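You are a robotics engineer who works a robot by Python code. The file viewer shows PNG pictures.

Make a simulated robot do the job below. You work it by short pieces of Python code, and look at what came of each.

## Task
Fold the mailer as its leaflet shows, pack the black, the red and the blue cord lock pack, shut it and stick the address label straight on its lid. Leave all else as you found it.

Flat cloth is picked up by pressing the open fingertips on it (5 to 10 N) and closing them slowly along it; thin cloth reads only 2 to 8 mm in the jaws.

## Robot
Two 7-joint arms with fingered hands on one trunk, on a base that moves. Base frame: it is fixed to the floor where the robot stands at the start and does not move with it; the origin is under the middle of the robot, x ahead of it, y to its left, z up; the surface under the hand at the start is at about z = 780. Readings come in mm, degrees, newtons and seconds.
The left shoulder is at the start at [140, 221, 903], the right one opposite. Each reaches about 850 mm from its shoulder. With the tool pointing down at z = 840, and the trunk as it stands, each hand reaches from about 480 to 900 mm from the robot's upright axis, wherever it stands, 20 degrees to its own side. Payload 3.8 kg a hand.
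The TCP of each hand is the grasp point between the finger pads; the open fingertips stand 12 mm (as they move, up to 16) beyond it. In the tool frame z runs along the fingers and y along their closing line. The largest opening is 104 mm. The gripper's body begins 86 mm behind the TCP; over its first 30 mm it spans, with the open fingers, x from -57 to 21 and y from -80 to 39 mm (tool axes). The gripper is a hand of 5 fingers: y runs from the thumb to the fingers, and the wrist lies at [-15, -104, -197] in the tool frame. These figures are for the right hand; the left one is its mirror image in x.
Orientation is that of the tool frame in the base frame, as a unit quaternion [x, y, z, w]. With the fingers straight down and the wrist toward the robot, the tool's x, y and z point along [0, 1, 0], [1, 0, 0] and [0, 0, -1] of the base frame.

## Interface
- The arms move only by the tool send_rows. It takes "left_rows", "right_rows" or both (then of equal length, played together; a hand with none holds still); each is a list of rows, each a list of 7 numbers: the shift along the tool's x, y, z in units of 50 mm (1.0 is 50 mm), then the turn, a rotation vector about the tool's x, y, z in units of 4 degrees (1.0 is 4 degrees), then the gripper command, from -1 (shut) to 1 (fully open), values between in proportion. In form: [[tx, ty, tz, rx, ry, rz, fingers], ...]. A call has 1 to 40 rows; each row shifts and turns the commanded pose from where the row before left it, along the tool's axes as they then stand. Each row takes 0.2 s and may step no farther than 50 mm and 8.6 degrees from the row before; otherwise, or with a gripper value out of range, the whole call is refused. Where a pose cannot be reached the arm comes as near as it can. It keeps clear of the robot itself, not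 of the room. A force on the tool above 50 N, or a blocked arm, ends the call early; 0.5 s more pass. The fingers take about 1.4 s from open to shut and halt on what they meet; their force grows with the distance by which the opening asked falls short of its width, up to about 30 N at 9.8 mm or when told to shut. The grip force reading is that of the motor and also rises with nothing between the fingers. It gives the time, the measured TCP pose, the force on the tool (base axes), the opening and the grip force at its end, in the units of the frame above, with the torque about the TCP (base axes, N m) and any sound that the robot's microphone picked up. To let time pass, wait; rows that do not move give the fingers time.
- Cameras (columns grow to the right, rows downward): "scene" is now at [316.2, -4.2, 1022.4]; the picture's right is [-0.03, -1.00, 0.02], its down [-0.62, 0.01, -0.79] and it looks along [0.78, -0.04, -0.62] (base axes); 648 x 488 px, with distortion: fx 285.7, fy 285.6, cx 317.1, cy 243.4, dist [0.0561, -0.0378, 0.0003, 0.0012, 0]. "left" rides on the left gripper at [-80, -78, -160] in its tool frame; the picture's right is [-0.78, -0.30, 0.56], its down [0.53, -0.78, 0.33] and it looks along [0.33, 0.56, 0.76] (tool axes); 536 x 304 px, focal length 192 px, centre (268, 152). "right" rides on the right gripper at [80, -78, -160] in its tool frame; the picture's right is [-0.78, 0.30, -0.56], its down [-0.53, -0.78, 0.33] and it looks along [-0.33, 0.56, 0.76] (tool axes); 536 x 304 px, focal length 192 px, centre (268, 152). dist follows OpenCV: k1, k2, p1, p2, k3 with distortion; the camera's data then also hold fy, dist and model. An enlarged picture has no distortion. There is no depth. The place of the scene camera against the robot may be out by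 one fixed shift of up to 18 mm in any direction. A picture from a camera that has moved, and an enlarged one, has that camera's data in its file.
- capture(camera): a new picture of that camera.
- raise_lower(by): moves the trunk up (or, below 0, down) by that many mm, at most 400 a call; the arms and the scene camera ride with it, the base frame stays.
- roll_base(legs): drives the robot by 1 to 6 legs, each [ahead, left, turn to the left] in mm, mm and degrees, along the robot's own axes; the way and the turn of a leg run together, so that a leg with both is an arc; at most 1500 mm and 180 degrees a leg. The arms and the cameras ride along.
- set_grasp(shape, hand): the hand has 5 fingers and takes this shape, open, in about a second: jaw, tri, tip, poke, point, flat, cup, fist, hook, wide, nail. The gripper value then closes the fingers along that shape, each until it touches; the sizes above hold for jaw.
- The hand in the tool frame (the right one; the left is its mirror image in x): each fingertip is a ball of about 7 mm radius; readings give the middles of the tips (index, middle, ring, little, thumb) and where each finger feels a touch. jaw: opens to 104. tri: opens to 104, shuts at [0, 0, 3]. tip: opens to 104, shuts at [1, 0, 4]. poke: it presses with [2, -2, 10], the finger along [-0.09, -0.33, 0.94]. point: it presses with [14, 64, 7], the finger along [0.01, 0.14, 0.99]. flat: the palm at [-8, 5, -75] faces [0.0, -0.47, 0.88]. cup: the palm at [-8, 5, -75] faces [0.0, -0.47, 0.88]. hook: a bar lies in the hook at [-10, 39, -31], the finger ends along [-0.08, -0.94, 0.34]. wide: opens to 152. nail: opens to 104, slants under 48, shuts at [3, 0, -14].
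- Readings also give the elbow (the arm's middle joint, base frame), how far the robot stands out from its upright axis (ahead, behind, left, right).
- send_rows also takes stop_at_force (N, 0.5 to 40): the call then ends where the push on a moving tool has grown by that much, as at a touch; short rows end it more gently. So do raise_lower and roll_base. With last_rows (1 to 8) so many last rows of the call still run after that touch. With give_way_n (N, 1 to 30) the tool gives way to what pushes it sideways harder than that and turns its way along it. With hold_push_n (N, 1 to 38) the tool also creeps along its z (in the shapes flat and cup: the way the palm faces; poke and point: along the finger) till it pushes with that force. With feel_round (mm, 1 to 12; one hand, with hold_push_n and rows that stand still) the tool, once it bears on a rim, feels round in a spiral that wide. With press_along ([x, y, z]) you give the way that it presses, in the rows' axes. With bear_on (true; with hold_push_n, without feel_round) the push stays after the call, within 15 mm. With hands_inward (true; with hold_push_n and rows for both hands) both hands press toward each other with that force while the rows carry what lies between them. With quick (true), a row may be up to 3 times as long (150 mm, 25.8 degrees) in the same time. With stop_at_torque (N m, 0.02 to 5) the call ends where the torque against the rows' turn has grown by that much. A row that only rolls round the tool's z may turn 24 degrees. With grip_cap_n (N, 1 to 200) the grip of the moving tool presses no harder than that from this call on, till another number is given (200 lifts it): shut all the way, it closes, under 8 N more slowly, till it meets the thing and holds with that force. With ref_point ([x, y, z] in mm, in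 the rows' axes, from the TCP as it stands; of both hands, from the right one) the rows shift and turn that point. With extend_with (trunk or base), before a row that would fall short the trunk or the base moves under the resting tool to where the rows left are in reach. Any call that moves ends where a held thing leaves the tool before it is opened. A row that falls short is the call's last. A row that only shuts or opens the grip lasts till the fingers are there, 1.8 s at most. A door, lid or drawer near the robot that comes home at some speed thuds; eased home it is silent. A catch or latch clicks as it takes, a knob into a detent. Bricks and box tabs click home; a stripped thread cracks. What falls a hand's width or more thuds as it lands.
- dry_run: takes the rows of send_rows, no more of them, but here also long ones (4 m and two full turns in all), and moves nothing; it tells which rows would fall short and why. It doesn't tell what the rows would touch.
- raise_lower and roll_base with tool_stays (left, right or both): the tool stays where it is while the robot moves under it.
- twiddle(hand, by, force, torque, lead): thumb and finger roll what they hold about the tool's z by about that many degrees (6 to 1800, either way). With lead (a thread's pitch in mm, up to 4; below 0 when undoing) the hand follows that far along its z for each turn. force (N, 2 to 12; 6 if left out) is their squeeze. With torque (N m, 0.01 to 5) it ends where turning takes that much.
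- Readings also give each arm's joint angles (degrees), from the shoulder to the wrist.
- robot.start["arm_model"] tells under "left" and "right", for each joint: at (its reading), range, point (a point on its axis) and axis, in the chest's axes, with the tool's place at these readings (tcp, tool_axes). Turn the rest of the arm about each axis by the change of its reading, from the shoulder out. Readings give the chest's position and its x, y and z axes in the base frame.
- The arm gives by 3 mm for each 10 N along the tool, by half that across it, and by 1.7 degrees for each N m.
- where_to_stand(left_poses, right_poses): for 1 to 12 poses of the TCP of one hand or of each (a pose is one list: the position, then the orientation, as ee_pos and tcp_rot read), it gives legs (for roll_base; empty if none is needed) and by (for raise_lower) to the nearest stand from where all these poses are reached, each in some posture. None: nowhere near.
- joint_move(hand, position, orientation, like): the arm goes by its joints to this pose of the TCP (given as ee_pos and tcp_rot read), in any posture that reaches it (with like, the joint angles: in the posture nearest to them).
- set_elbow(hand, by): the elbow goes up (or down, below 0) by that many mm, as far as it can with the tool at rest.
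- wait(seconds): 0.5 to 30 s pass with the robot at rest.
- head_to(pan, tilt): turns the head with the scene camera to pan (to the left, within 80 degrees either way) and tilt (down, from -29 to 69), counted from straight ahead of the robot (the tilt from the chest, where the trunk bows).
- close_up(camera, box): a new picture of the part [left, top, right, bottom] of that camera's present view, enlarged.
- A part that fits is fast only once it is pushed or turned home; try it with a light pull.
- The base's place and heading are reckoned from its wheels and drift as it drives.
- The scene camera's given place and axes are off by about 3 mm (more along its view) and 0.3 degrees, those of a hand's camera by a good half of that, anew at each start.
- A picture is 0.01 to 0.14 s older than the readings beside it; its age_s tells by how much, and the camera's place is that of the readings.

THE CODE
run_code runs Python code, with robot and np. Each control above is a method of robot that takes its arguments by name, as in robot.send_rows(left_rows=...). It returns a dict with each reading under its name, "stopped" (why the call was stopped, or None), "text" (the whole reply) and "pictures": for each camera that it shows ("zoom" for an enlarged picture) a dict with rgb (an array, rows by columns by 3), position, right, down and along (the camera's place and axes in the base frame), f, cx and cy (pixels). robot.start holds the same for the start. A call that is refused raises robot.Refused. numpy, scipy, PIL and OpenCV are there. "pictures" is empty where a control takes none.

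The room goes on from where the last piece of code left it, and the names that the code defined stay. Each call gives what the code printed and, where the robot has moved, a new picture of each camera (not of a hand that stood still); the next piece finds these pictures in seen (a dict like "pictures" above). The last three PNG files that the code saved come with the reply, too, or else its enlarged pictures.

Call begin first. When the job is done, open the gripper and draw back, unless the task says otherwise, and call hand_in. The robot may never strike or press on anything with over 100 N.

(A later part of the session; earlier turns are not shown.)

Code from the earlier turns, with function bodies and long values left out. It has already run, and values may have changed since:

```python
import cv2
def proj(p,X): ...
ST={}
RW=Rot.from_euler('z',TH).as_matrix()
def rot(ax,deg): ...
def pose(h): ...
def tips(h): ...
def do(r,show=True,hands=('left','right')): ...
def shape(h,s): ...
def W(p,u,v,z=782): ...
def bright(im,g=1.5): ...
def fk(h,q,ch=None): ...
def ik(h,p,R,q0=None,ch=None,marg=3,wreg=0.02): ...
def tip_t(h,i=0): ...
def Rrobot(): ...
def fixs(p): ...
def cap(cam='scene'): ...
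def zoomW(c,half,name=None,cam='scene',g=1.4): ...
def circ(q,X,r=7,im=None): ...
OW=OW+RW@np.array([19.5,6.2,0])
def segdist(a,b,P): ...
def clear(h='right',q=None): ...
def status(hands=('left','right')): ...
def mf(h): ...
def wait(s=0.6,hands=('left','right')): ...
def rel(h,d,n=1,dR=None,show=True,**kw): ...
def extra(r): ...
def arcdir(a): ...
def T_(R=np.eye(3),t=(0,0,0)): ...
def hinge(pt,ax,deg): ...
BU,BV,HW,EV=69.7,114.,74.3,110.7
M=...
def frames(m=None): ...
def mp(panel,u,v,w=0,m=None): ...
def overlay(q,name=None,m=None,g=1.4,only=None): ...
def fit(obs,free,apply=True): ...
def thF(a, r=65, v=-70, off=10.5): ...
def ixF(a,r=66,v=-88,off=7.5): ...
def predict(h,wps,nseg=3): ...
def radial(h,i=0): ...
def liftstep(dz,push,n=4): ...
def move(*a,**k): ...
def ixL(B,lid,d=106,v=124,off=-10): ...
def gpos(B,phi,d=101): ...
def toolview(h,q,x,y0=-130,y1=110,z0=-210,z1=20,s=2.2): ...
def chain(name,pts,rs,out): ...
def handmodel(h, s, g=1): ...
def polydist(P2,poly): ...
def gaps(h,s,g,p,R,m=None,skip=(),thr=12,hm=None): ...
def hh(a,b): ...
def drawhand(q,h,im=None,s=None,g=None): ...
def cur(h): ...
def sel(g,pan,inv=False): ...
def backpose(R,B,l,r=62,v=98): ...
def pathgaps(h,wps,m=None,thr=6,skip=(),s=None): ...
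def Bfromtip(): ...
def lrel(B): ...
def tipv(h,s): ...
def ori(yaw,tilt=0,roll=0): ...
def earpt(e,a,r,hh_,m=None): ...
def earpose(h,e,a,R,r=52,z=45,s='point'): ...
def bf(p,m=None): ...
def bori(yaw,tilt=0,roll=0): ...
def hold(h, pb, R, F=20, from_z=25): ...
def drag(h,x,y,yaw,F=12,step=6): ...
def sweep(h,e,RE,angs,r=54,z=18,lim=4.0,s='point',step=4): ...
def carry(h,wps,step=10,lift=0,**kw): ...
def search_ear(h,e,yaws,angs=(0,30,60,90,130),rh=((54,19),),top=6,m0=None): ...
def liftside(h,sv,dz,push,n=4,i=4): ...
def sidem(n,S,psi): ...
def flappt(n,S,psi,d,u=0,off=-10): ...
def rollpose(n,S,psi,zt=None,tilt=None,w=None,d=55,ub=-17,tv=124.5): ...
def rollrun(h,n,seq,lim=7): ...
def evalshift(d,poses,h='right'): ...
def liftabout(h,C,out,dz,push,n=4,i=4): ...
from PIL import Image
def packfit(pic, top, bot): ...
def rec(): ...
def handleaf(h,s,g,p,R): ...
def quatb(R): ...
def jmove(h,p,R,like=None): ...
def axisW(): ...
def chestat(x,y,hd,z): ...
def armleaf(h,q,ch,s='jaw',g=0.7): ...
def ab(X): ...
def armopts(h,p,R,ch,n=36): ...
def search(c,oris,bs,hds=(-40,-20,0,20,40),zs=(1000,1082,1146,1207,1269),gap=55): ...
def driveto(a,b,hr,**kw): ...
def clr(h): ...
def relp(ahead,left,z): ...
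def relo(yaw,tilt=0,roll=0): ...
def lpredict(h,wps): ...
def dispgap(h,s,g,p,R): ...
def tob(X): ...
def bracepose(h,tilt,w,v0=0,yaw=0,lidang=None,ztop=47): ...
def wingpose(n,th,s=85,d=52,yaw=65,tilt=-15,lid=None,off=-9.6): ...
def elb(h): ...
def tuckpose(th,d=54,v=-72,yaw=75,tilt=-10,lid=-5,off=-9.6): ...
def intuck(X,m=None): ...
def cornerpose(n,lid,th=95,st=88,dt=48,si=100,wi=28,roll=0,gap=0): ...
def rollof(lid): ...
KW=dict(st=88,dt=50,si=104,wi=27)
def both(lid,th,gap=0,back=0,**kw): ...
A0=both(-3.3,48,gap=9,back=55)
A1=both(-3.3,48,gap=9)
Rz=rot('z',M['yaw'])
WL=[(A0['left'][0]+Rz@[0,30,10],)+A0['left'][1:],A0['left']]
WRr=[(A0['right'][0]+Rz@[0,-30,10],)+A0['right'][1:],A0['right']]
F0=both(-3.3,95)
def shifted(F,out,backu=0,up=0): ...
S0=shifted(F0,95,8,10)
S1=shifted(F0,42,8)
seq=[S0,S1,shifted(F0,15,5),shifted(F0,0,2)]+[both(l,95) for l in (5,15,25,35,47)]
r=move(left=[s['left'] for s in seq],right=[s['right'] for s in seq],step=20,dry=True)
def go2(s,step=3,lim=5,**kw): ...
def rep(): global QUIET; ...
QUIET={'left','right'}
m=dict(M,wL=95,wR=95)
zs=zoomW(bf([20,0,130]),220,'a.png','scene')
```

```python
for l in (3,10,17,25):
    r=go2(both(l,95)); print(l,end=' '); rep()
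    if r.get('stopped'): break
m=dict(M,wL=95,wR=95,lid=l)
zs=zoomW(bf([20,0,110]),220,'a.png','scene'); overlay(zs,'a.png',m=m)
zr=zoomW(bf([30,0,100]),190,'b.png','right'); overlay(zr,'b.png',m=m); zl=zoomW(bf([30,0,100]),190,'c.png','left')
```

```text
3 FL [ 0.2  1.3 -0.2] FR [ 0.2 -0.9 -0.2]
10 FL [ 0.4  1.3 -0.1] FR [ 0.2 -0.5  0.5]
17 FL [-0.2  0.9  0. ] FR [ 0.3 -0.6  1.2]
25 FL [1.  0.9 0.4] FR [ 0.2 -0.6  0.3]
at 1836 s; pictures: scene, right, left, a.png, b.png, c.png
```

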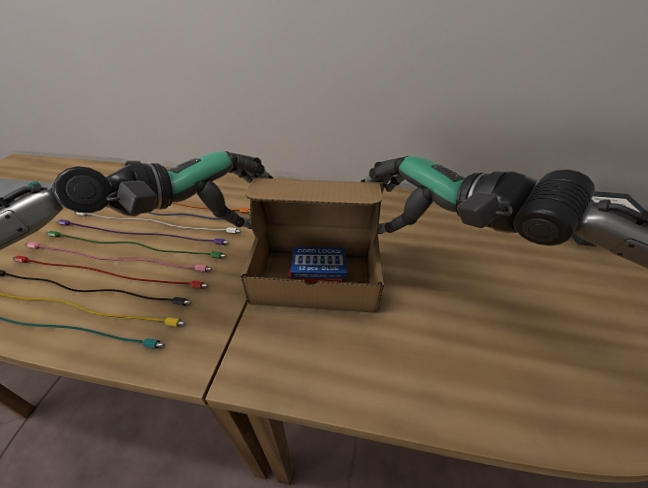

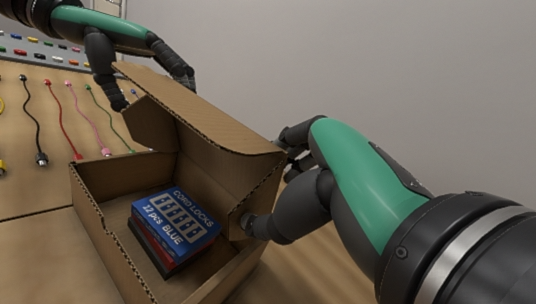

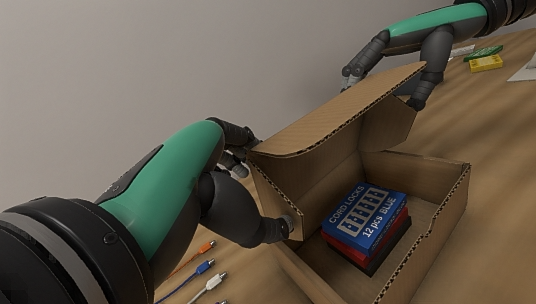

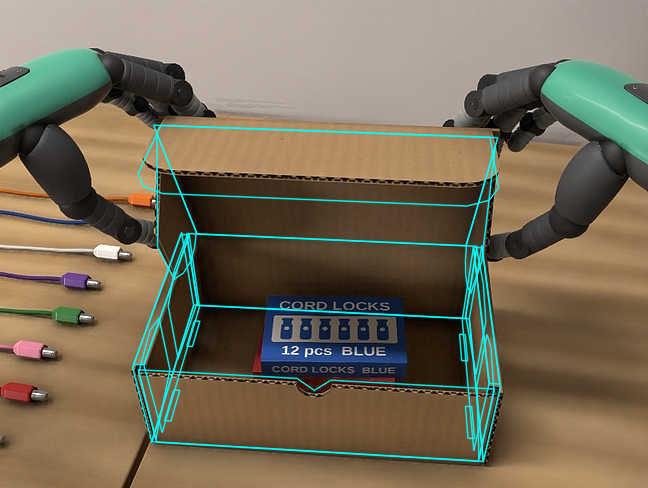

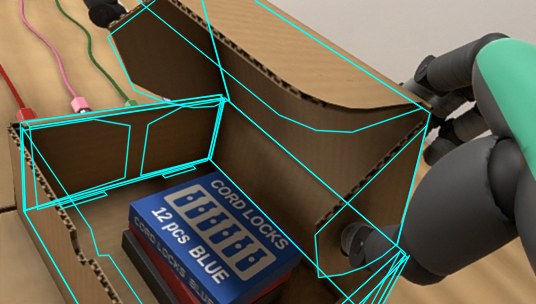

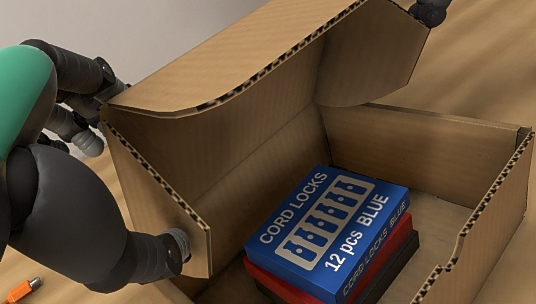

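```python
for l in (32,39,47):
    r=go2(both(l,95)); print(l,end=' '); rep()
    if r.get('stopped'): break
print(elb('left'),elb('right'))
zs=zoomW(bf([0,0,90]),220,'a.png','scene')
zr=zoomW(bf([0,0,90]),200,'b.png','right'); zl=zoomW(bf([0,0,90]),200,'c.png','left')
```

```text
32 FL [-0.1  1.5 -0.6] FR [ 1.4 -1.2  2.3]
39 FL [-0.2  1.1  0.2] FR [ 0.3 -1.1  1.2]
47 FL [0.6 0.1 2.4] FR [-0.3 -0.4  0.3]
(-472, 557, 923) (-315, -351, 956)
at 1843 s; pictures: scene, right, left, a.png, b.png, c.png
```

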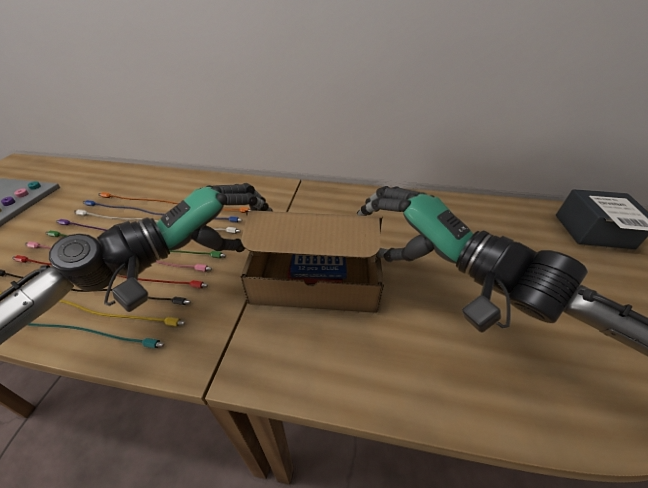

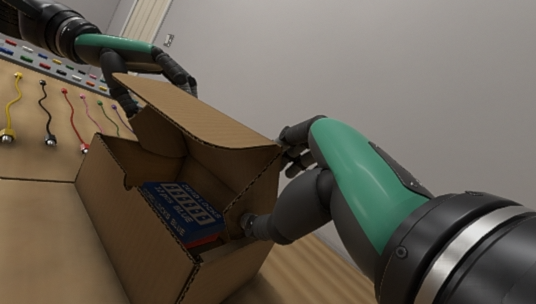

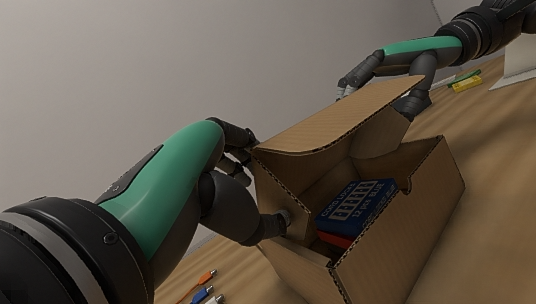

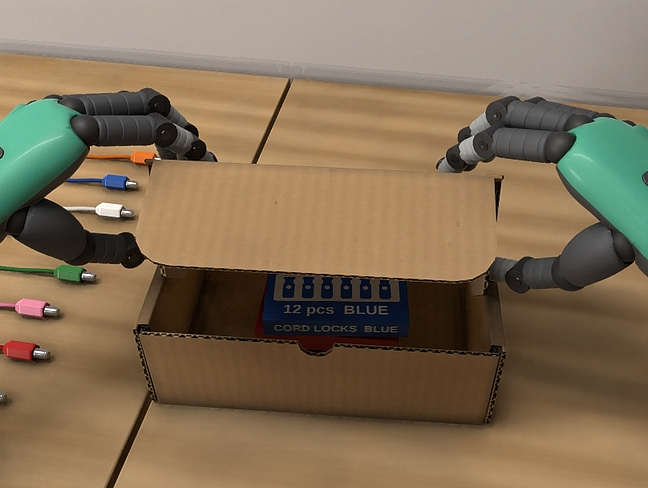

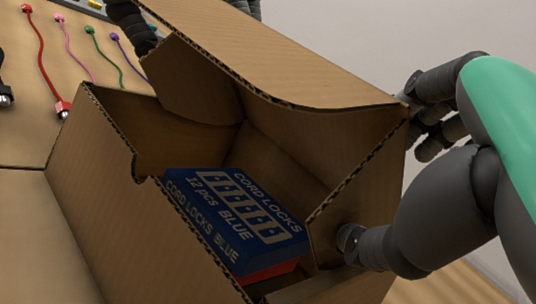

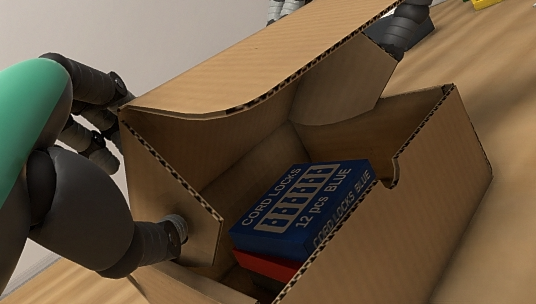

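```python
M.update(tuck=60,wL=90,wR=90)
fit([(zs,'base',(-BU,BV),(154,403)),(zs,'base',(-BU,-BV),(490,423)),(zl,'base',(-BU,-BV),(493,176)),(zr,'base',(-BU,BV),(45,168)),(zs,'SL',(-BU,BV+76),(136,326)),(zs,'SR',(-BU,-BV-76),(504,348))],['x','y','yaw'],apply=False)
fit([(zr,'lid',(280.4,-102.5),(408,106)),(zl,'lid',(280.4,102.5),(120,108)),(zs,'tuck',(350.4,80),(160,263)),(zs,'tuck',(350.4,-80),(467,280)),(zr,'wR',(249.5,-169),(306,222)),(zl,'wL',(249.5,169),(222,218))],['lid','tuck'],apply=False)
qs={'left':None,'right':None}; m0=dict(M)
for lid,th in ((47,95),(47,78),(47,60),(58,58),(68,56)):
    for n,h in (('L','left'),('R','right')):
        p,R,g,m=cornerpose(n,lid,th=th,roll=rollof(47),**KW); qs[h],e1,e2=ik(h,p,R,qs[h])
        print(lid,th,h,round(g,2),round(e1+e2),np.round(qs[h]).astype(int),ab(fk(h,qs[h])[2][3]),gaps(h,'jaw',g,p,R,dict(M,lid=lid),thr=10) if h=='right' else '')
```

```text
{'x': 63.2, 'y': 177.0, 'yaw': -12.7} err [0.6 2.2 2.8 4.5 2.4 1.2]
{'lid': 45.9, 'tuck': 60.1} err [ 6.4  2.2  0.4  2.3 11.   8.9]
47 95 left 0.07 0 [ 43  56 -36 107 129 -20 -59] (-468, 558, 926) 
47 95 right 0.07 0 [ 50  62 -50 117  30  -4  43] (-316, -351, 952) {'i/lid': 1.4, 'i_tip/lid': -0.3, 'm_tip/lid': 6.8, 'i/tuck': 8.2, 't/wR': 2.0, 't_tip/wR': -5.0}
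47 78 left 0.16 0 [ 53  56 -40 101 125 -33 -57] (-446, 561, 944) 
47 78 right 0.16 0 [ 97  67 -98 113  21   6  63] (-284, -357, 1048) {'i/lid': 2.1, 'i_tip/lid': -0.3, 'm_tip/lid': 8.9, 't_tip/wR': 9.6}
47 60 left 0.24 0 [ 62  53 -44  94 121 -47 -58] (-419, 556, 958) 
47 60 right 0.24 0 [ 124   61 -124  107    8   16   81] (-267, -338, 1110) {'i/lid': 2.8, 'i_tip/lid': -0.3}
58 58 left 0.24 0 [ 53  55 -39 100 123 -41 -72] (-443, 558, 941) 
58 58 right 0.24 0 [ 109   66 -110  111    8   12   63] (-281, -355, 1070) {'i/lid': 2.8, 'i_tip/lid': -0.3}
68 56 left 0.25 0 [ 43  54 -32 102 126 -39 -87] (-463, 554, 921) 
68 56 right 0.25 0 [ 88  69 -92 114  11  10  44] (-295, -362, 1032) {'i/lid': 2.9, 'i_tip/lid': -0.3}
at 1843 s; pictures: none, as the robot has not moved
```

```python
M.update(x=63.5,y=177,yaw=-12.7); Rz=rot('z',M['yaw'])
def both2(lid,th,roll,gap=0,**kw):
    k=dict(KW,**kw); o={}
    for n,h in (('L','left'),('R','right')):
        p,R,g,m=cornerpose(n,lid,th=th,gap=gap,roll=roll,**k); o[h]=(p,R,g)
    return o
for rl in (30,50):
    qs={'left':None,'right':None}
    seq=[both2(46,78,(38+rl)/2),both2(46,60,rl),both2(57,58,rl),both2(68,56,rl)]
    for s in seq:
        for h in ('left','right'):
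            qs[h],e1,e2=ik(h,s[h][0],s[h][1],qs[h],wreg=0.1)
        print(rl,np.round(qs['left']).astype(int),np.round(qs['right']).astype(int),round(e1+e2),ab(fk('right',qs['right'])[2][3]))
    move(left=[s['left'] for s in seq],right=[s['right'] for s in seq],step=6,ang=3,dry=True)
print(ST['right_joint angles'],ST['left_joint angles'])
```

```text
30 [ 53  59 -42 105 121 -28 -54] [ 88  68 -87 116  36  -1  44] 1 (-293, -361, 1033)
30 [ 60  58 -45 102 116 -37 -55] [ 126   63 -126  113   29    6   55] 1 (-276, -346, 1112)
30 [ 49  58 -38 106 120 -32 -72] [  99   69 -100  117   22    2   41] 1 (-293, -363, 1053)
30 [ 36  55 -28 108 123 -30 -91] [ 64  69 -68 119  17   3  26] 1 (-315, -367, 994)
every row is in reach
left fingertips at the last pose, as now bent (base frame): [[427.0, 676.0, 900.0], [435.0, 689.0, 908.0], [439.0, 705.0, 914.0], [440.0, 716.0, 930.0], [410.0, 723.0, 865.0]]
right fingertips at the last pose, as now bent (base frame): [[480.0, 525.0, 901.0], [495.0, 521.0, 910.0], [507.0, 516.0, 919.0], [514.0, 506.0, 936.0], [496.0, 471.0, 860.0]]
50 [ 55  54 -40  96 128 -40 -56] [ 99  66 -99 109   7  13  82] 1 (-280, -354, 1051)
50 [ 67  47 -45  83 126 -61 -56] [ 115   59 -113   97   -6   31  100] 0 (-254, -329, 1090)
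50 [ 60  50 -41  89 127 -56 -68] [ 108   63 -108  102   -6   26   86] 0 (-267, -343, 1071)
50 [ 52  51 -37  93 128 -52 -81] [  99   66 -101  106   -5   22   70] 0 (-279, -353, 1050)
every row is in reach
left fingertips at the last pose, as now bent (base frame): [[426.0, 676.0, 901.0], [438.0, 688.0, 904.0], [447.0, 702.0, 906.0], [454.0, 714.0, 921.0], [410.0, 722.0, 864.0]]
right fingertips at the last pose, as now bent (base frame): [[480.0, 525.0, 901.0], [496.0, 525.0, 906.0], [511.0, 523.0, 912.0], [524.0, 517.0, 927.0], [496.0, 471.0, 860.0]]
[49.2, 61.9, -49.2, 117.4, 29.9, -4.2, 42.8] [42.4, 56.4, -35.8, 107.4, 129.1, -19.3, -59.4]
at 1843 s; pictures: scene
```

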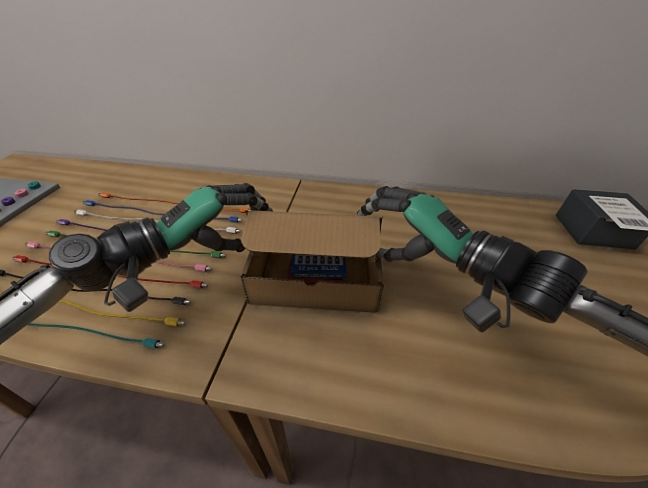

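```python
for s in (both2(45,78,40),both2(45,60,44)):
    r=go2(s,lim=6); rep()
    if r.get('stopped'): break
print([np.round(tob(t),1) for h in ('left','right') for t in np.array(tips(h))[[0,4]]],ST['right_joint angles'],elb('right'),elb('left'))
zs=zoomW(bf([0,0,90]),220,'a.png','scene')
zr=zoomW(bf([0,0,90]),200,'b.png','right'); zl=zoomW(bf([0,0,90]),200,'c.png','left')
```

```text
FL [ 0.3 -0.1  0.2] FR [ 0.3 -0.3  0.2]
FL [ 0.6 -0.2  0.3] FR [ 0.4 -0.2  0.4]
[array([  5.7,  73.9, 155.5]), array([-18.2, 135.3, 110.4]), array([  5.4, -75.2, 154.7]), array([ -18.3, -135.3,  109.5])] [132.1, 55.1, -134.6, 101.7, 19.4, 25.0, 78.7] (-254, -322, 1140) (-401, 546, 959)
at 1848 s; pictures: scene, right, left, a.png, b.png, c.png
```

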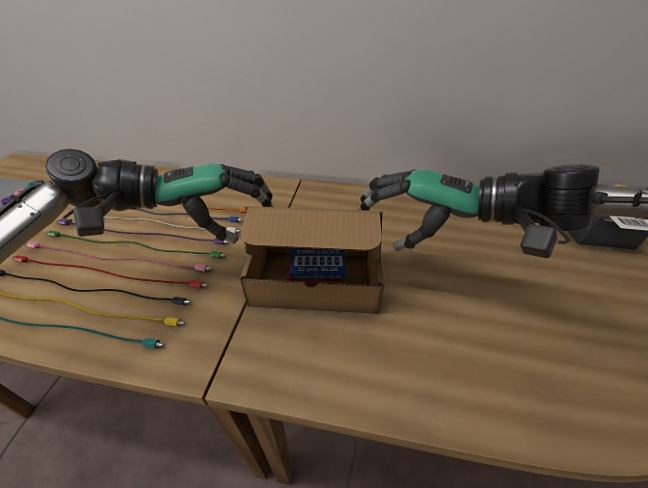

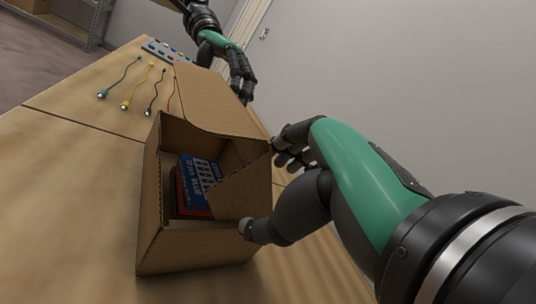

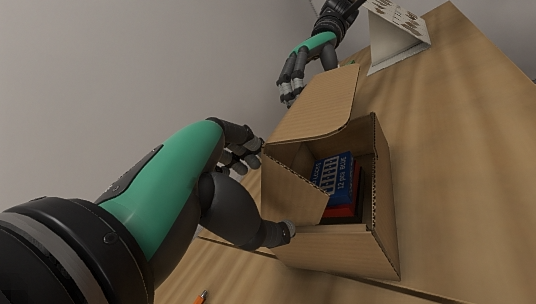

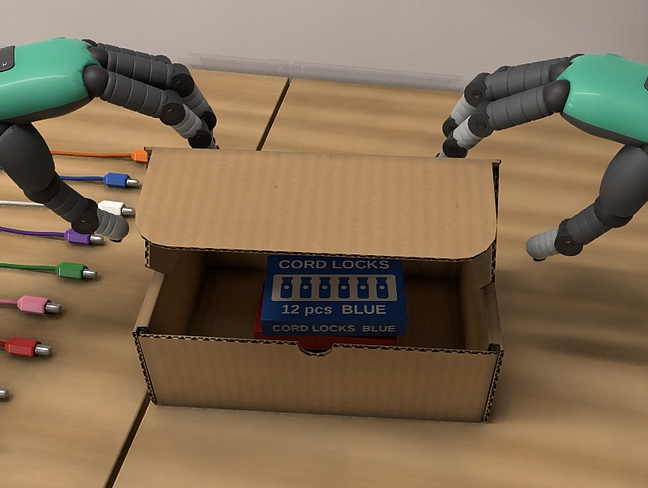

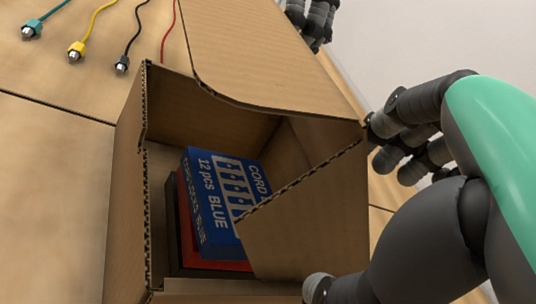

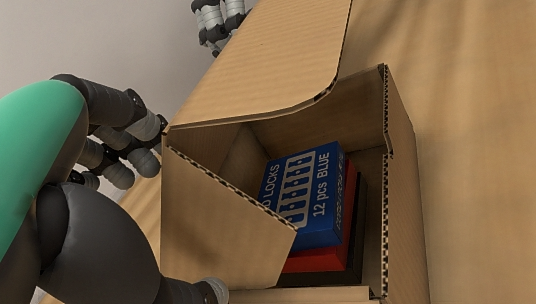

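```python
for l in (54,62,71):
    r=go2(both2(l,57,44),lim=6); print(l,end=' '); rep()
    if r.get('stopped'): break
zr=zoomW(bf([0,0,90]),200,'b.png','right')
for l in (62,52,42):
    r=go2(both2(l,57,44,gap=2),lim=6); print(l,end=' '); rep()
print(ST['right_joint angles'],elb('right'),elb('left'))
zs=zoomW(bf([0,0,90]),220,'a.png','scene'); zl=zoomW(bf([0,0,90]),200,'c.png','left')
```

```text
54 FL [ 0.5 -0.1  1.4] FR [-0.1 -0.2  0.2]
62 FL [0.2 0.1 0.8] FR [ 0.4 -0.1  2. ]
71 FL [-0.2  0.6  0.8] FR [ 0.6 -1.2  1.8]
62 FL [ 0.1 -0.6 -0.3] FR [0.3 0.  0. ]
52 FL [-0.1  0.3  0.2] FR [ 0.1 -0.3 -0.2]
42 FL [-0.3  0.  -0.1] FR [0.3 0.1 0.5]
[131.6, 53.9, -132.3, 98.9, 10.5, 27.2, 90.9] (-253, -315, 1140) (-390, 544, 968)
at 1861 s; pictures: scene, right, left, b.png, a.png, c.png
```

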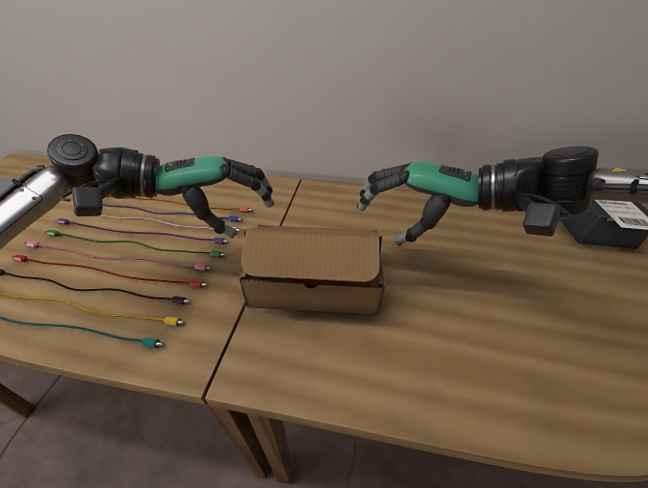

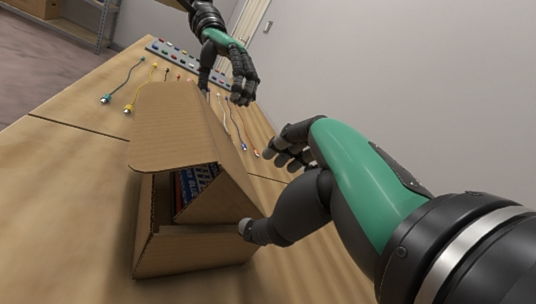

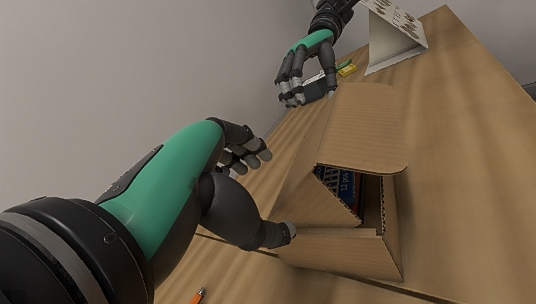

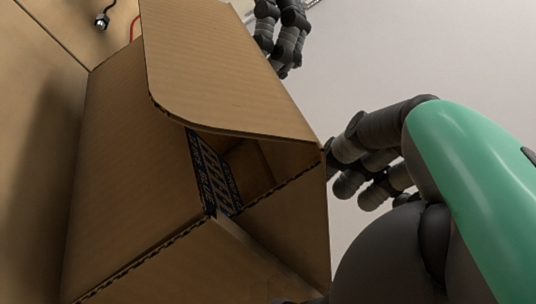

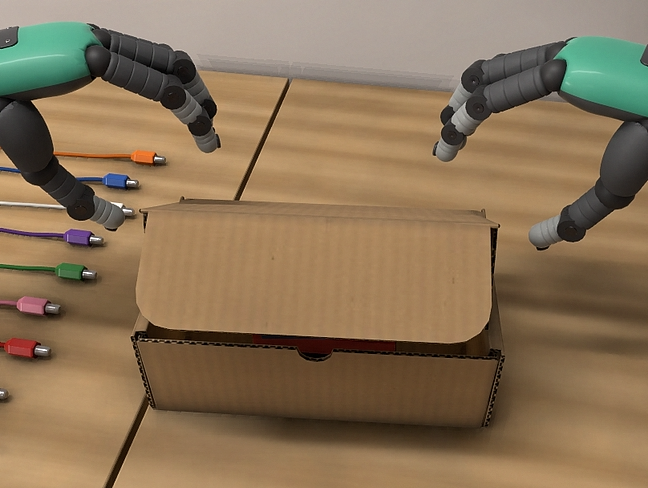

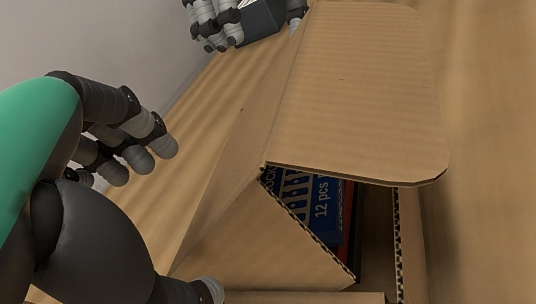

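```python
VL=(bf([20,260,140]),bori(-75,-35),0.3); VR=(bf([20,-260,140]),bori(75,-35),0.3)
pl,Rl=pose('left'); pr,Rr_=pose('right')
move(left=[(pl+Rz@[0,60,20],Rl,0.3),VL],right=[(pr+Rz@[0,-60,20],Rr_,0.3),VR],step=15,dry=True)
move(left=[(pl+Rz@[0,60,20],Rl,0.3),VL],right=[(pr+Rz@[0,-60,20],Rr_,0.3),VR],step=15,stop_at_force=4)
print(ST['right_joint angles'],ST['left_joint angles'],elb('right'),elb('left'),clr('right'))
zr=zoomW(bf([-20,-90,75]),140,'a.png','right'); zl=zoomW(bf([-20,90,75]),140,'b.png','left'); zs=zoomW(bf([-30,0,70]),180,'c.png','scene')
```

```text
every row is in reach
left fingertips at the last pose, as now bent (base frame): [[421.0, 827.0, 942.0], [434.0, 837.0, 941.0], [448.0, 848.0, 945.0], [457.0, 861.0, 956.0], [388.0, 884.0, 896.0]]
right fingertips at the last pose, as now bent (base frame): [[571.0, 400.0, 942.0], [588.0, 400.0, 941.0], [604.0, 400.0, 945.0], [620.0, 395.0, 955.0], [582.0, 333.0, 896.0]]
  left jaw p [139.7 426.9 922.2] F [-0.8 -0.3  0.2] w 65.6 gf 0.0 idx [134.9 391.1 942. ] th [138.5 458.9 896.2] 
  right jaw p [ 25.2 -81.7 920.3] F [-0.6  0.  -0.2] w 66.3 gf 0.0 idx [ 36.3 -47.3 939.5] th [  10.3 -109.5  894.7] clr 62
[121.5, 65.0, -122.7, 79.5, -1.7, 56.9, 84.2] [76.6, 45.1, -41.5, 50.5, 128.7, -86.9, -79.7] (-281, -355, 1101) (-365, 536, 992) {'hand': 87, 'part': 'wrist_tip', 'upper': 204, 'fore': 72, 'elbow': (-281, -354, 1099)}
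at 1868 s; pictures: scene, right, left, a.png, b.png, c.png
```

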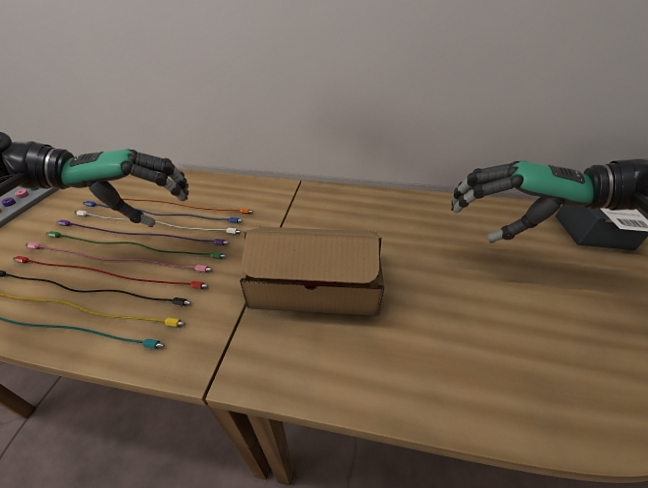

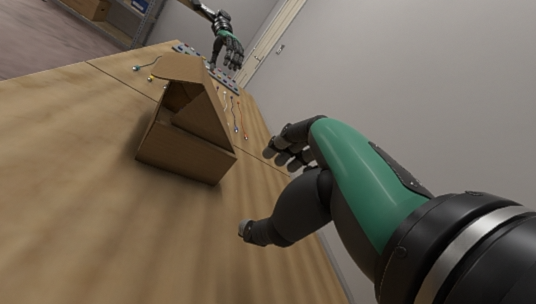

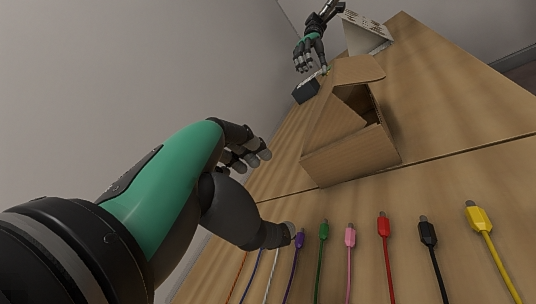

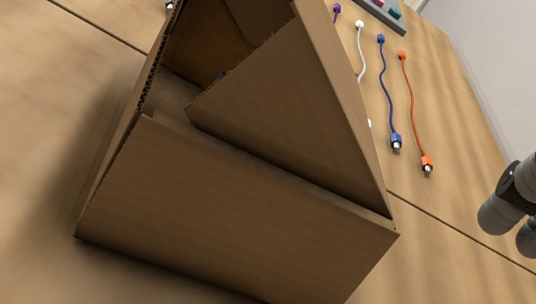

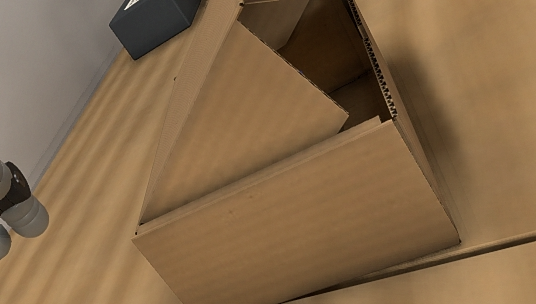

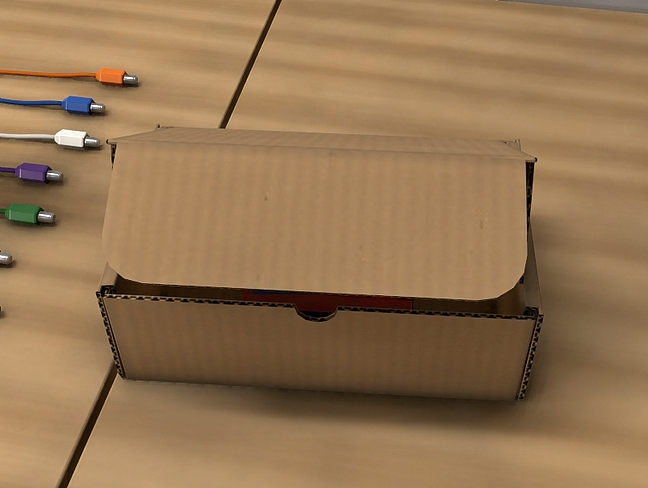

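```python
fit([(zs,'base',(-BU,BV),(122,378)),(zs,'base',(-BU,-BV),(520,400)),(zr,'base',(-BU,-BV),(76,236)),(zl,'base',(-BU,BV),(460,242)),(zs,'SL',(-BU,BV+76),(99,292)),(zs,'SR',(-BU,-BV-76),(542,316)),(zr,'SR',(BU,-BV-76),(399,234)),(zl,'SL',(BU,BV+76),(133,239))],['x','y','yaw'])
Rz=rot('z',M['yaw'])
def sideview(pic,v,u0=-130,u1=90,z0=-10,z1=170,s=3.5):
    c,r=np.meshgrid(np.arange(int((u1-u0)*s)),np.arange(int((z1-z0)*s))); T=frames()['base']
    X=np.stack([u0+c/s,np.full(c.shape,v),z1-r/s],-1).reshape(-1,3)@T[:3,:3].T+T[:3,3]
    uv=proj(pic,X@RW.T+OW).reshape(*c.shape,2).astype(np.float32)
    im=bright(cv2.remap(np.asarray(pic['rgb']).astype(np.uint8),uv[...,0],uv[...,1],cv2.INTER_CUBIC)); im=np.ascontiguousarray(im)
    for u in range(int(np.ceil(u0/10)*10),u1,10):
        for z in range(int(np.ceil(z0/10)*10),z1,10): cv2.circle(im,(int((u-u0)*s),int((z1-z)*s)),1,(0,255,255),-1)
        if u%20==0: cv2.putText(im,str(u),(int((u-u0)*s)-12,12),0,0.4,(255,255,0),1)
    for z in range(int(np.ceil(z0/20)*20),z1,20): cv2.putText(im,str(z),(2,int((z1-z)*s)+4),0,0.4,(255,255,0),1)
    return im
zr=zoomW(bf([-40,-95,105]),170,'a.png','right'); zl=zoomW(bf([-40,95,105]),170,'b.png','left')
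Image.fromarray(sideview(zr,-98)).save('a.png'); Image.fromarray(sideview(zl,98)).save('b.png')
```

```text
{'x': 56.2, 'y': 178.9, 'yaw': -12.6} err [1.5 1.7 1.7 0.8 1.6 0.8 2.4 1.8]
at 1868 s; pictures: a.png, b.png
```

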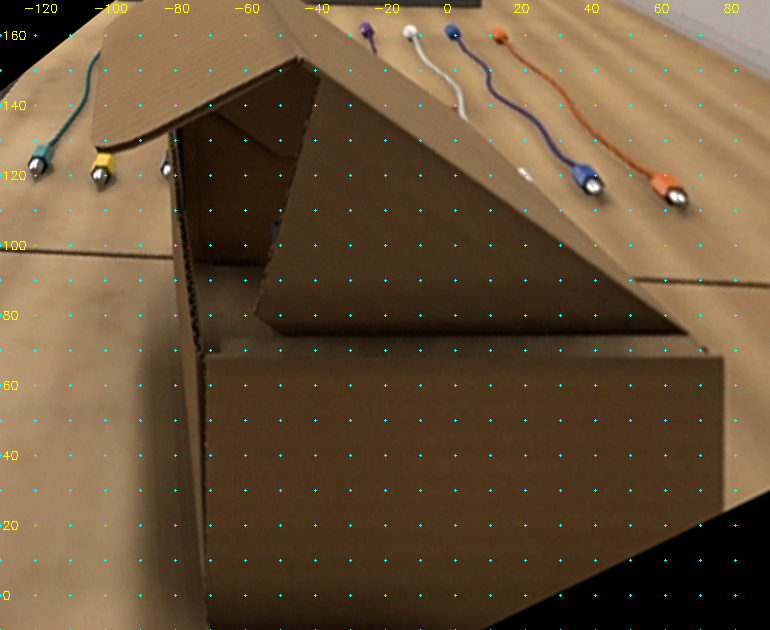

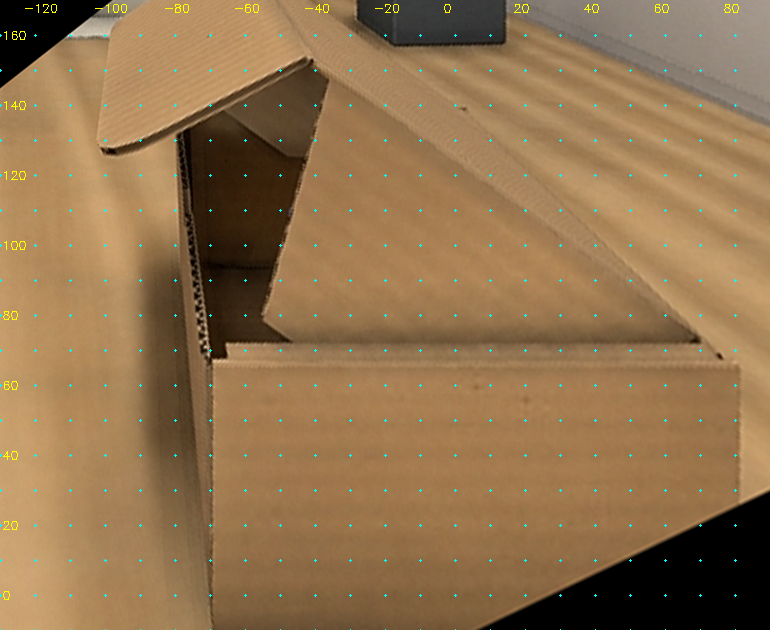

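```python
M.update(lid=56,tuck=63)
print(np.round(tob(mp('lid',280.4,0)),1),np.round(tob(mp('tuck',332.4,0)),1),np.round(tob(mp('tuck',350.4,0)),1),np.round(tob(mp('lid',143.9,0)),1))
print('left wall top',np.round([tob(W(zs,*px,860)) for px in [(99,292),(113,287)]],1))
def spinepose(h,tilt=-42,w=35,u0=-12,v0=114,zt=77.5):
    sv=1 if h=='left' else -1; R=bori(-90*sv,tilt); g=w/52-1
    return bf([u0,sv*v0,zt+7])-R@np.array([-sv*6,w/2+6.5,4]),R,g
pS,RS,gS=spinepose('left',u0=-25)
print(gaps('left','jaw',gS,pS,RS,thr=12),ik('left',pS,RS))
def tpose(th,lid,d=47,v=50,yaw=20,tilt=-40,off=-9.6):
    m=dict(M,tuck=th,lid=lid); R=bori(yaw,tilt); return mp('tuck',280.4+d,v,off,m)-R@tipv('right','point'),R,m
for q0 in (None,[56,52,-12,100,90,-87,-27],[60,30,-60,110,0,-60,60]):
  q=q0
  for th,lid in ((55,56),(85,56),(107,56),(107,67)):
    p,R,m=tpose(th,lid); q,e1,e2=ik('right',p,R,q)
    print(th,lid,np.round(tob(p+R@tipv('right','point'))),gaps('right','point',1,p,R,m,thr=10) if q0 is None else '',hh(('right','point',1,p,R),('left','jaw',gS,pS,RS)),e1+e2,np.round(q).astype(int),ab(fk('right',q)[2][3]))
```

```text
[-40.8   0.  152.5] [-86.7   0.  128.1] [-102.6    0.   119.6] [71.   0.  74.2]
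left wall top [[-71.8 111.4  78. ]
 [-67.9 105.1  78. ]]
{'i_tip/eFL': 7.3, 'i/SL': 7.3, 'i_tip/SL': 0.3, 'm/SL': 11.6, 'm_tip/SL': 0.3, 'r/SL': 11.4, 'r_tip/SL': 3.3, 'i/spL': 6.3, 'i_tip/spL': -1.1, 'm/spL': 10.4, 'm_tip/spL': -1.1, 'r/spL': 10.4, 'r_tip/spL': 2.2, 'i/IL': 10.5, 'i_tip/IL': 3.1, 'm_tip/IL': 3.1, 'r_tip/IL': 7.1, 'i/wL': 4.5, 'i_tip/wL': 1.9, 'l_tip/wL': 11.0, 'm/wL': 3.1, 'm_tip/wL': 1.9, 'r/wL': 6.2, 'r_tip/wL': 4.6} (array([ 64.4,  38.6, -42.4,  61.6, 133.3, -85. , -86.8]), 0.0, 0.0)
55 56 [-88.  50. 145.] {'i/tuck': 5.7, 'i_tip/tuck': -0.0} (89, 'i_tip', 'i') 0.0 [ 100   29 -108  137   -4  -91  102] (-181, -200, 1043)
85 56 [-78.  50. 123.] {'i/tuck': 6.5, 'i_tip/tuck': -0.0} (76, 'i_tip', 'i') 0.0 [  98   29 -111  134   -7  -89  104] (-182, -200, 1034)
107 56 [-64.  50. 111.] {'i/tuck': 5.8, 'i_tip/tuck': -0.0} (65, 'i_tip', 'i') 0.0 [  98   29 -112  131   -8  -86  105] (-183, -202, 1031)
107 67 [-69.  50.  84.] {'i/F': 6.2, 'i_tip/F': 1.8, 'i/tuck': 5.1, 'i_tip/tuck': -0.0} (64, 'i_tip', 'i_tip') 0.0 [  95   28 -115  129  -12  -86  107] (-184, -196, 1017)
55 56 [-88.  50. 145.]  (89, 'i_tip', 'i') 0.0 [ 26  17 -55 137 -31 -71  43] (-376, -178, 794)
85 56 [-78.  50. 123.]  (76, 'i_tip', 'i') 0.0 [ 25  19 -54 134 -32 -67  46] (-380, -187, 795)
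107 56 [-64.  50. 111.]  (65, 'i_tip', 'i') 0.0 [ 25  20 -53 131 -31 -64  47] (-377, -189, 796)
107 67 [-69.  50.  84.]  (64, 'i_tip', 'i_tip') 0.0 [ 23  21 -54 129 -35 -61  51] (-390, -198, 795)
55 56 [-88.  50. 145.]  (89, 'i_tip', 'i') 0.0 [ 50  29 -71 137 -23 -82  64] (-279, -215, 859)
85 56 [-78.  50. 123.]  (76, 'i_tip', 'i') 0.0 [ 49  30 -72 134 -25 -78  66] (-285, -222, 858)
107 56 [-64.  50. 111.]  (65, 'i_tip', 'i') 0.0 [ 49  31 -72 131 -25 -75  68] (-285, -225, 859)
107 67 [-69.  50.  84.]  (64, 'i_tip', 'i_tip') 0.0 [ 47  32 -74 129 -30 -72  71] (-294, -230, 853)
at 1868 s; pictures: none, as the robot has not moved
```

```python
shape('right','point')
p0,R0_,_=tpose(63,56,d=50,off=-45)
wr=[(bf([-60,-200,150]),bori(55,-35),1),(bf([-110,-70,150]),bori(35,-38),1),(p0,R0_,1)]
print(pathgaps('right',wr,thr=15),predict('right',wr)); r=move(right=wr,step=20,dry=True)
wl=[(pS+Rz@[0,25,45],RS,gS),(pS+[0,0,14],RS,gS)]
print(pathgaps('left',wl,thr=10)); r=move(left=wl,step=15,dry=True)
```

```text
{} (89, 23.8, array([  95.1,   29.7, -101.1,  140.5,   -3. ,  -95. ,   95.2]))
right hand would fall short: row 12, 13, 14, 15, 16, 17, 18 (row 12: joint 4, 7 at its end (1 is at the shoulder); short by 13.0 mm and 2.0 degrees; another posture of the arm reaches the last pose; with extend_with the robot looks for a place from which the rows are in reach)
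right fingertips at the last pose, as now bent (base frame): [[350.0, 613.0, 954.0], [296.0, 537.0, 949.0], [303.0, 523.0, 951.0], [309.0, 513.0, 953.0], [317.0, 592.0, 954.0]]
{'i/wL': 4.5, 'i_tip/wL': 1.9, 'm/wL': 3.1, 'm_tip/wL': 1.9, 'r_tip/wL': 4.6, 'm/lid': 8.4, 'r/lid': 9.1, 'r/wL': 6.2}
every row is in reach
left fingertips at the last pose, as now bent (base frame): [[409.0, 692.0, 890.0], [425.0, 697.0, 891.0], [441.0, 705.0, 895.0], [452.0, 717.0, 904.0], [395.0, 752.0, 837.0]]
at 1870 s; pictures: scene, right
```

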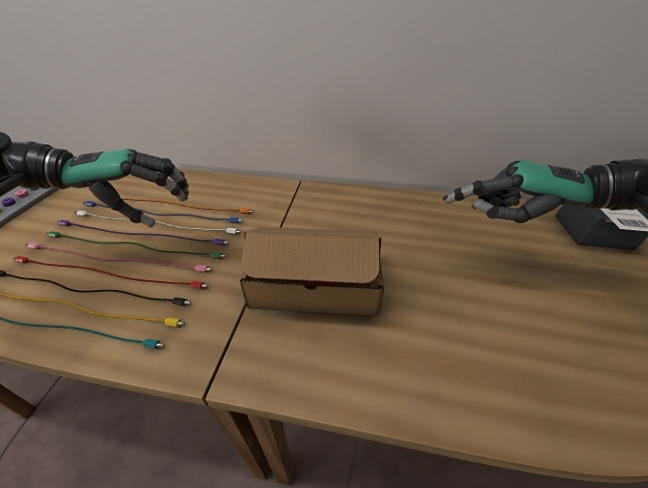

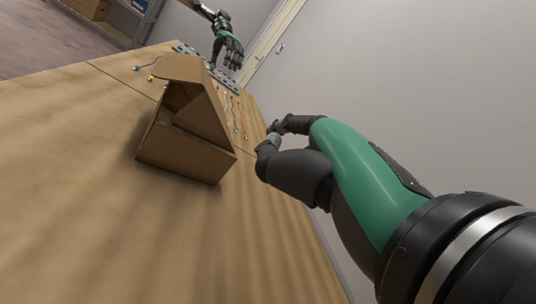

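```python
move(right=[(bf([-10,-230,215]),bori(70,-30),1)],step=20,stop_at_force=4,show=False); print(ST['right_joint angles'],clr('right'))
q0=np.array(ST['right_joint angles']); pt=bf([-70,-130,230]); Rt=bori(40,-20)
for like in ([90,50,-70,120,40,-70,60],[100,45,-90,125,20,-70,85]):
    q1,e1,e2=ik('right',pt,Rt,like); print(np.round(q1),e1,e2)
    for t in np.linspace(0,1,6):
        q=q0+(q1-q0)*t; p_,R_,pts=fk('right',q); print('  ',np.round(tob(p_)),clear('right',q),gaps('right','point',1,p_,R_,thr=40))
```

```text
[139.1, 72.1, -124.8, 97.0, -19.0, 48.1, 108.9] {'hand': 130, 'part': 'wrist_tip', 'upper': 245, 'fore': 127, 'elbow': (-320, -377, 1121)}
[ 91.  68. -59. 130.  73. -57.  30.] 0.0 0.0
   [ -11. -233.  217.] {'upper': 250, 'fore': 117, 'hand': 172, 'elbow': array([-421., -260., 1121.])} {}
   [  20. -168.  292.] {'upper': 237, 'fore': 155, 'hand': 229, 'elbow': array([-409., -259., 1112.])} {}
   [  40. -143.  336.] {'upper': 225, 'fore': 182, 'hand': 269, 'elbow': array([-400., -258., 1100.])} {}
   [  41. -135.  330.] {'upper': 214, 'fore': 198, 'hand': 297, 'elbow': array([-393., -257., 1087.])} {}
   [   7. -130.  286.] {'upper': 204, 'fore': 203, 'hand': 319, 'elbow': array([-389., -256., 1072.])} {}
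   [ -70. -130.  230.] {'upper': 196, 'fore': 200, 'hand': 338, 'elbow': array([-388., -256., 1056.])} {}
[106.  70. -75. 130.  75. -52.  32.] 0.0 0.0
   [ -11. -233.  217.] {'upper': 250, 'fore': 117, 'hand': 172, 'elbow': array([-421., -260., 1121.])} {}
   [  17. -173.  291.] {'upper': 242, 'fore': 153, 'hand': 223, 'elbow': array([-414., -259., 1115.])} {}
   [  36. -150.  335.] {'upper': 234, 'fore': 182, 'hand': 261, 'elbow': array([-408., -259., 1108.])} {}
   [  38. -142.  330.] {'upper': 227, 'fore': 202, 'hand': 289, 'elbow': array([-403., -259., 1100.])} {}
   [   5. -134.  287.] {'upper': 220, 'fore': 213, 'hand': 314, 'elbow': array([-399., -258., 1092.])} {}
   [ -70. -130.  230.] {'upper': 214, 'fore': 216, 'hand': 338, 'elbow': array([-396., -258., 1083.])} {}
at 1874 s; pictures: scene, right
```

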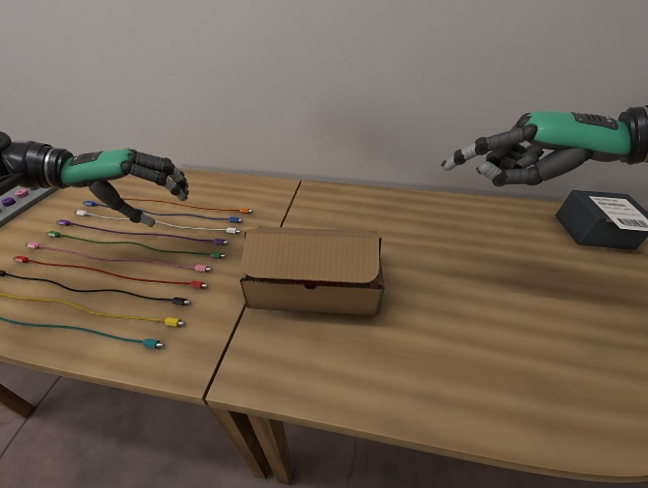

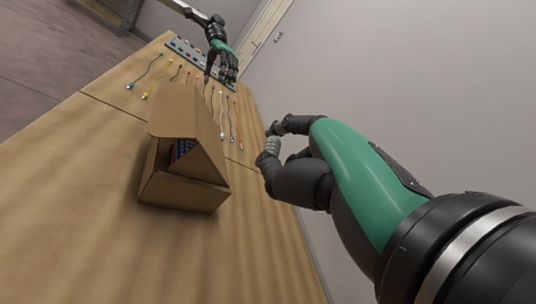

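```python
q1,e1,e2=ik('right',pt,Rt,[90,50,-70,120,40,-70,60]); jmove('right',pt,Rt,q1); print(ST['right_joint angles'])
TK=dict(yaw=28,tilt=-33,v=50)
p0,RT,_=tpose(63,56,d=50,off=-32,**TK)
wr=[(bf([-115,-50,185]),RT,1),(p0,RT,1)]; arc=[(tpose(th,l,**TK)[0],RT,1) for th,l in ((63,56),(80,56),(95,56),(107,56),(107,66))]
print(pathgaps('right',wr,thr=15),predict('right',wr+arc)); r=move(right=wr+arc,step=20,dry=True)
for th,l in ((63,56),(107,56),(107,66)):
    p,R,m=tpose(th,l,**TK); print(gaps('right','point',1,p,R,m,thr=12))
```

```text
left jaw p [139.5 426.8 921.9] F [-0.1 -0.7 -0.4] w 65.6 gf 0.0 idx [134.7 391.  941.7] th [138.3 458.7 895.9] 
  right point p [ -41.5   66.5 1011.8] F [ 0.2 -1.  -0.4] w 0.1 gf 0.0 idx [   5.2  106.4 1033.1] th [ -32.2   91.6 1048.2] clr 196
[88.6, 68.0, -56.7, 130.3, 72.7, -57.2, 29.7]
{} (147, 16.6, array([ 44.3,  35. , -64. , 132.2, -11.5, -65.5,  58. ]))
right hand would fall short: row 5, 6 (row 5: joint 4 at its end (1 is at the shoulder); short by 9.0 mm and 2.0 degrees; another posture of the arm reaches the last pose; with extend_with the robot looks for a place from which the rows are in reach)
right fingertips at the last pose, as now bent (base frame): [[386.0, 629.0, 869.0], [343.0, 547.0, 879.0], [351.0, 533.0, 882.0], [358.0, 523.0, 886.0], [355.0, 601.0, 874.0]]
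{'i/tuck': 6.2, 'i_tip/tuck': 0.0}
{'i/tuck': 5.1, 'i_tip/tuck': -0.0}
{'i/F': 9.0, 'i_tip/F': 4.3, 'i/tuck': 4.3, 'i_tip/tuck': 0.0}
at 1877 s; pictures: scene, right
```

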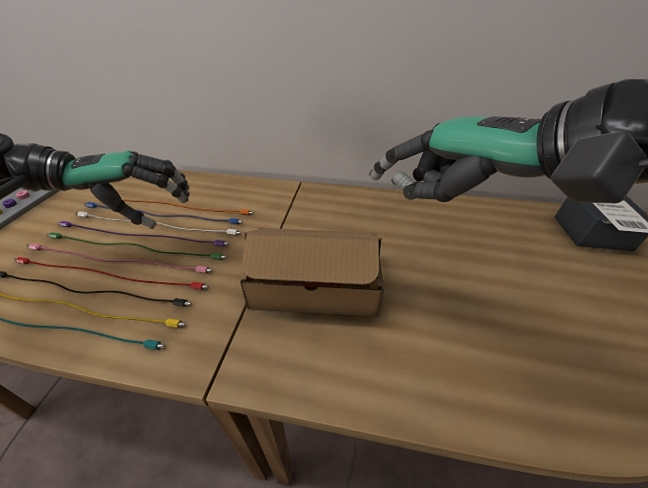

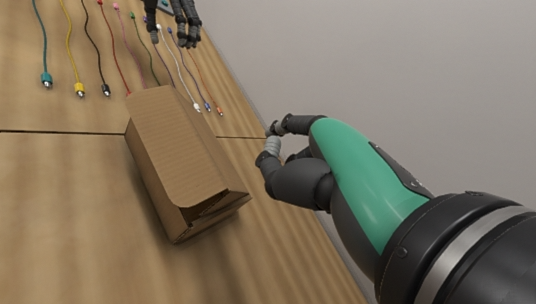

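```python
wr=[(p0+[0,0,25],RT,1),(p0,RT,1)]
print(pathgaps('right',wr,thr=20)); r=move(right=wr+arc,step=20,dry=True)
move(left=wl,step=12,stop_at_force=3); print(elb('left'),np.round([tob(t) for t in tips('left')],1))
zl=zoomW(bf([-20,110,85]),80,'a.png','left'); zs=zoomW(bf([-20,110,85]),70,'b.png','scene'); zr=zoomW(bf([-20,110,85]),90,'c.png','right')
```

```text
{}
every row is in reach
right fingertips at the last pose, as now bent (base frame): [[386.0, 629.0, 869.0], [343.0, 547.0, 878.0], [351.0, 533.0, 882.0], [358.0, 523.0, 886.0], [355.0, 601.0, 874.0]]
  left jaw p [ 67.9 314.8 866.5] F [0.4 0.6 1.1] w 35.9 gf 0.1 idx [ 57.6 295.4 879.7] th [ 71.6 331.  847.7] 
(-367, 512, 938) [[-24.  114.   97.7]
 [ -7.  114.6  97.1]
 [  8.1 117.4 100.7]
 [ 23.6 123.  111.6]
 [-18.2 151.8  65.7]]
at 1883 s; pictures: scene, left, a.png, b.png, c.png
```

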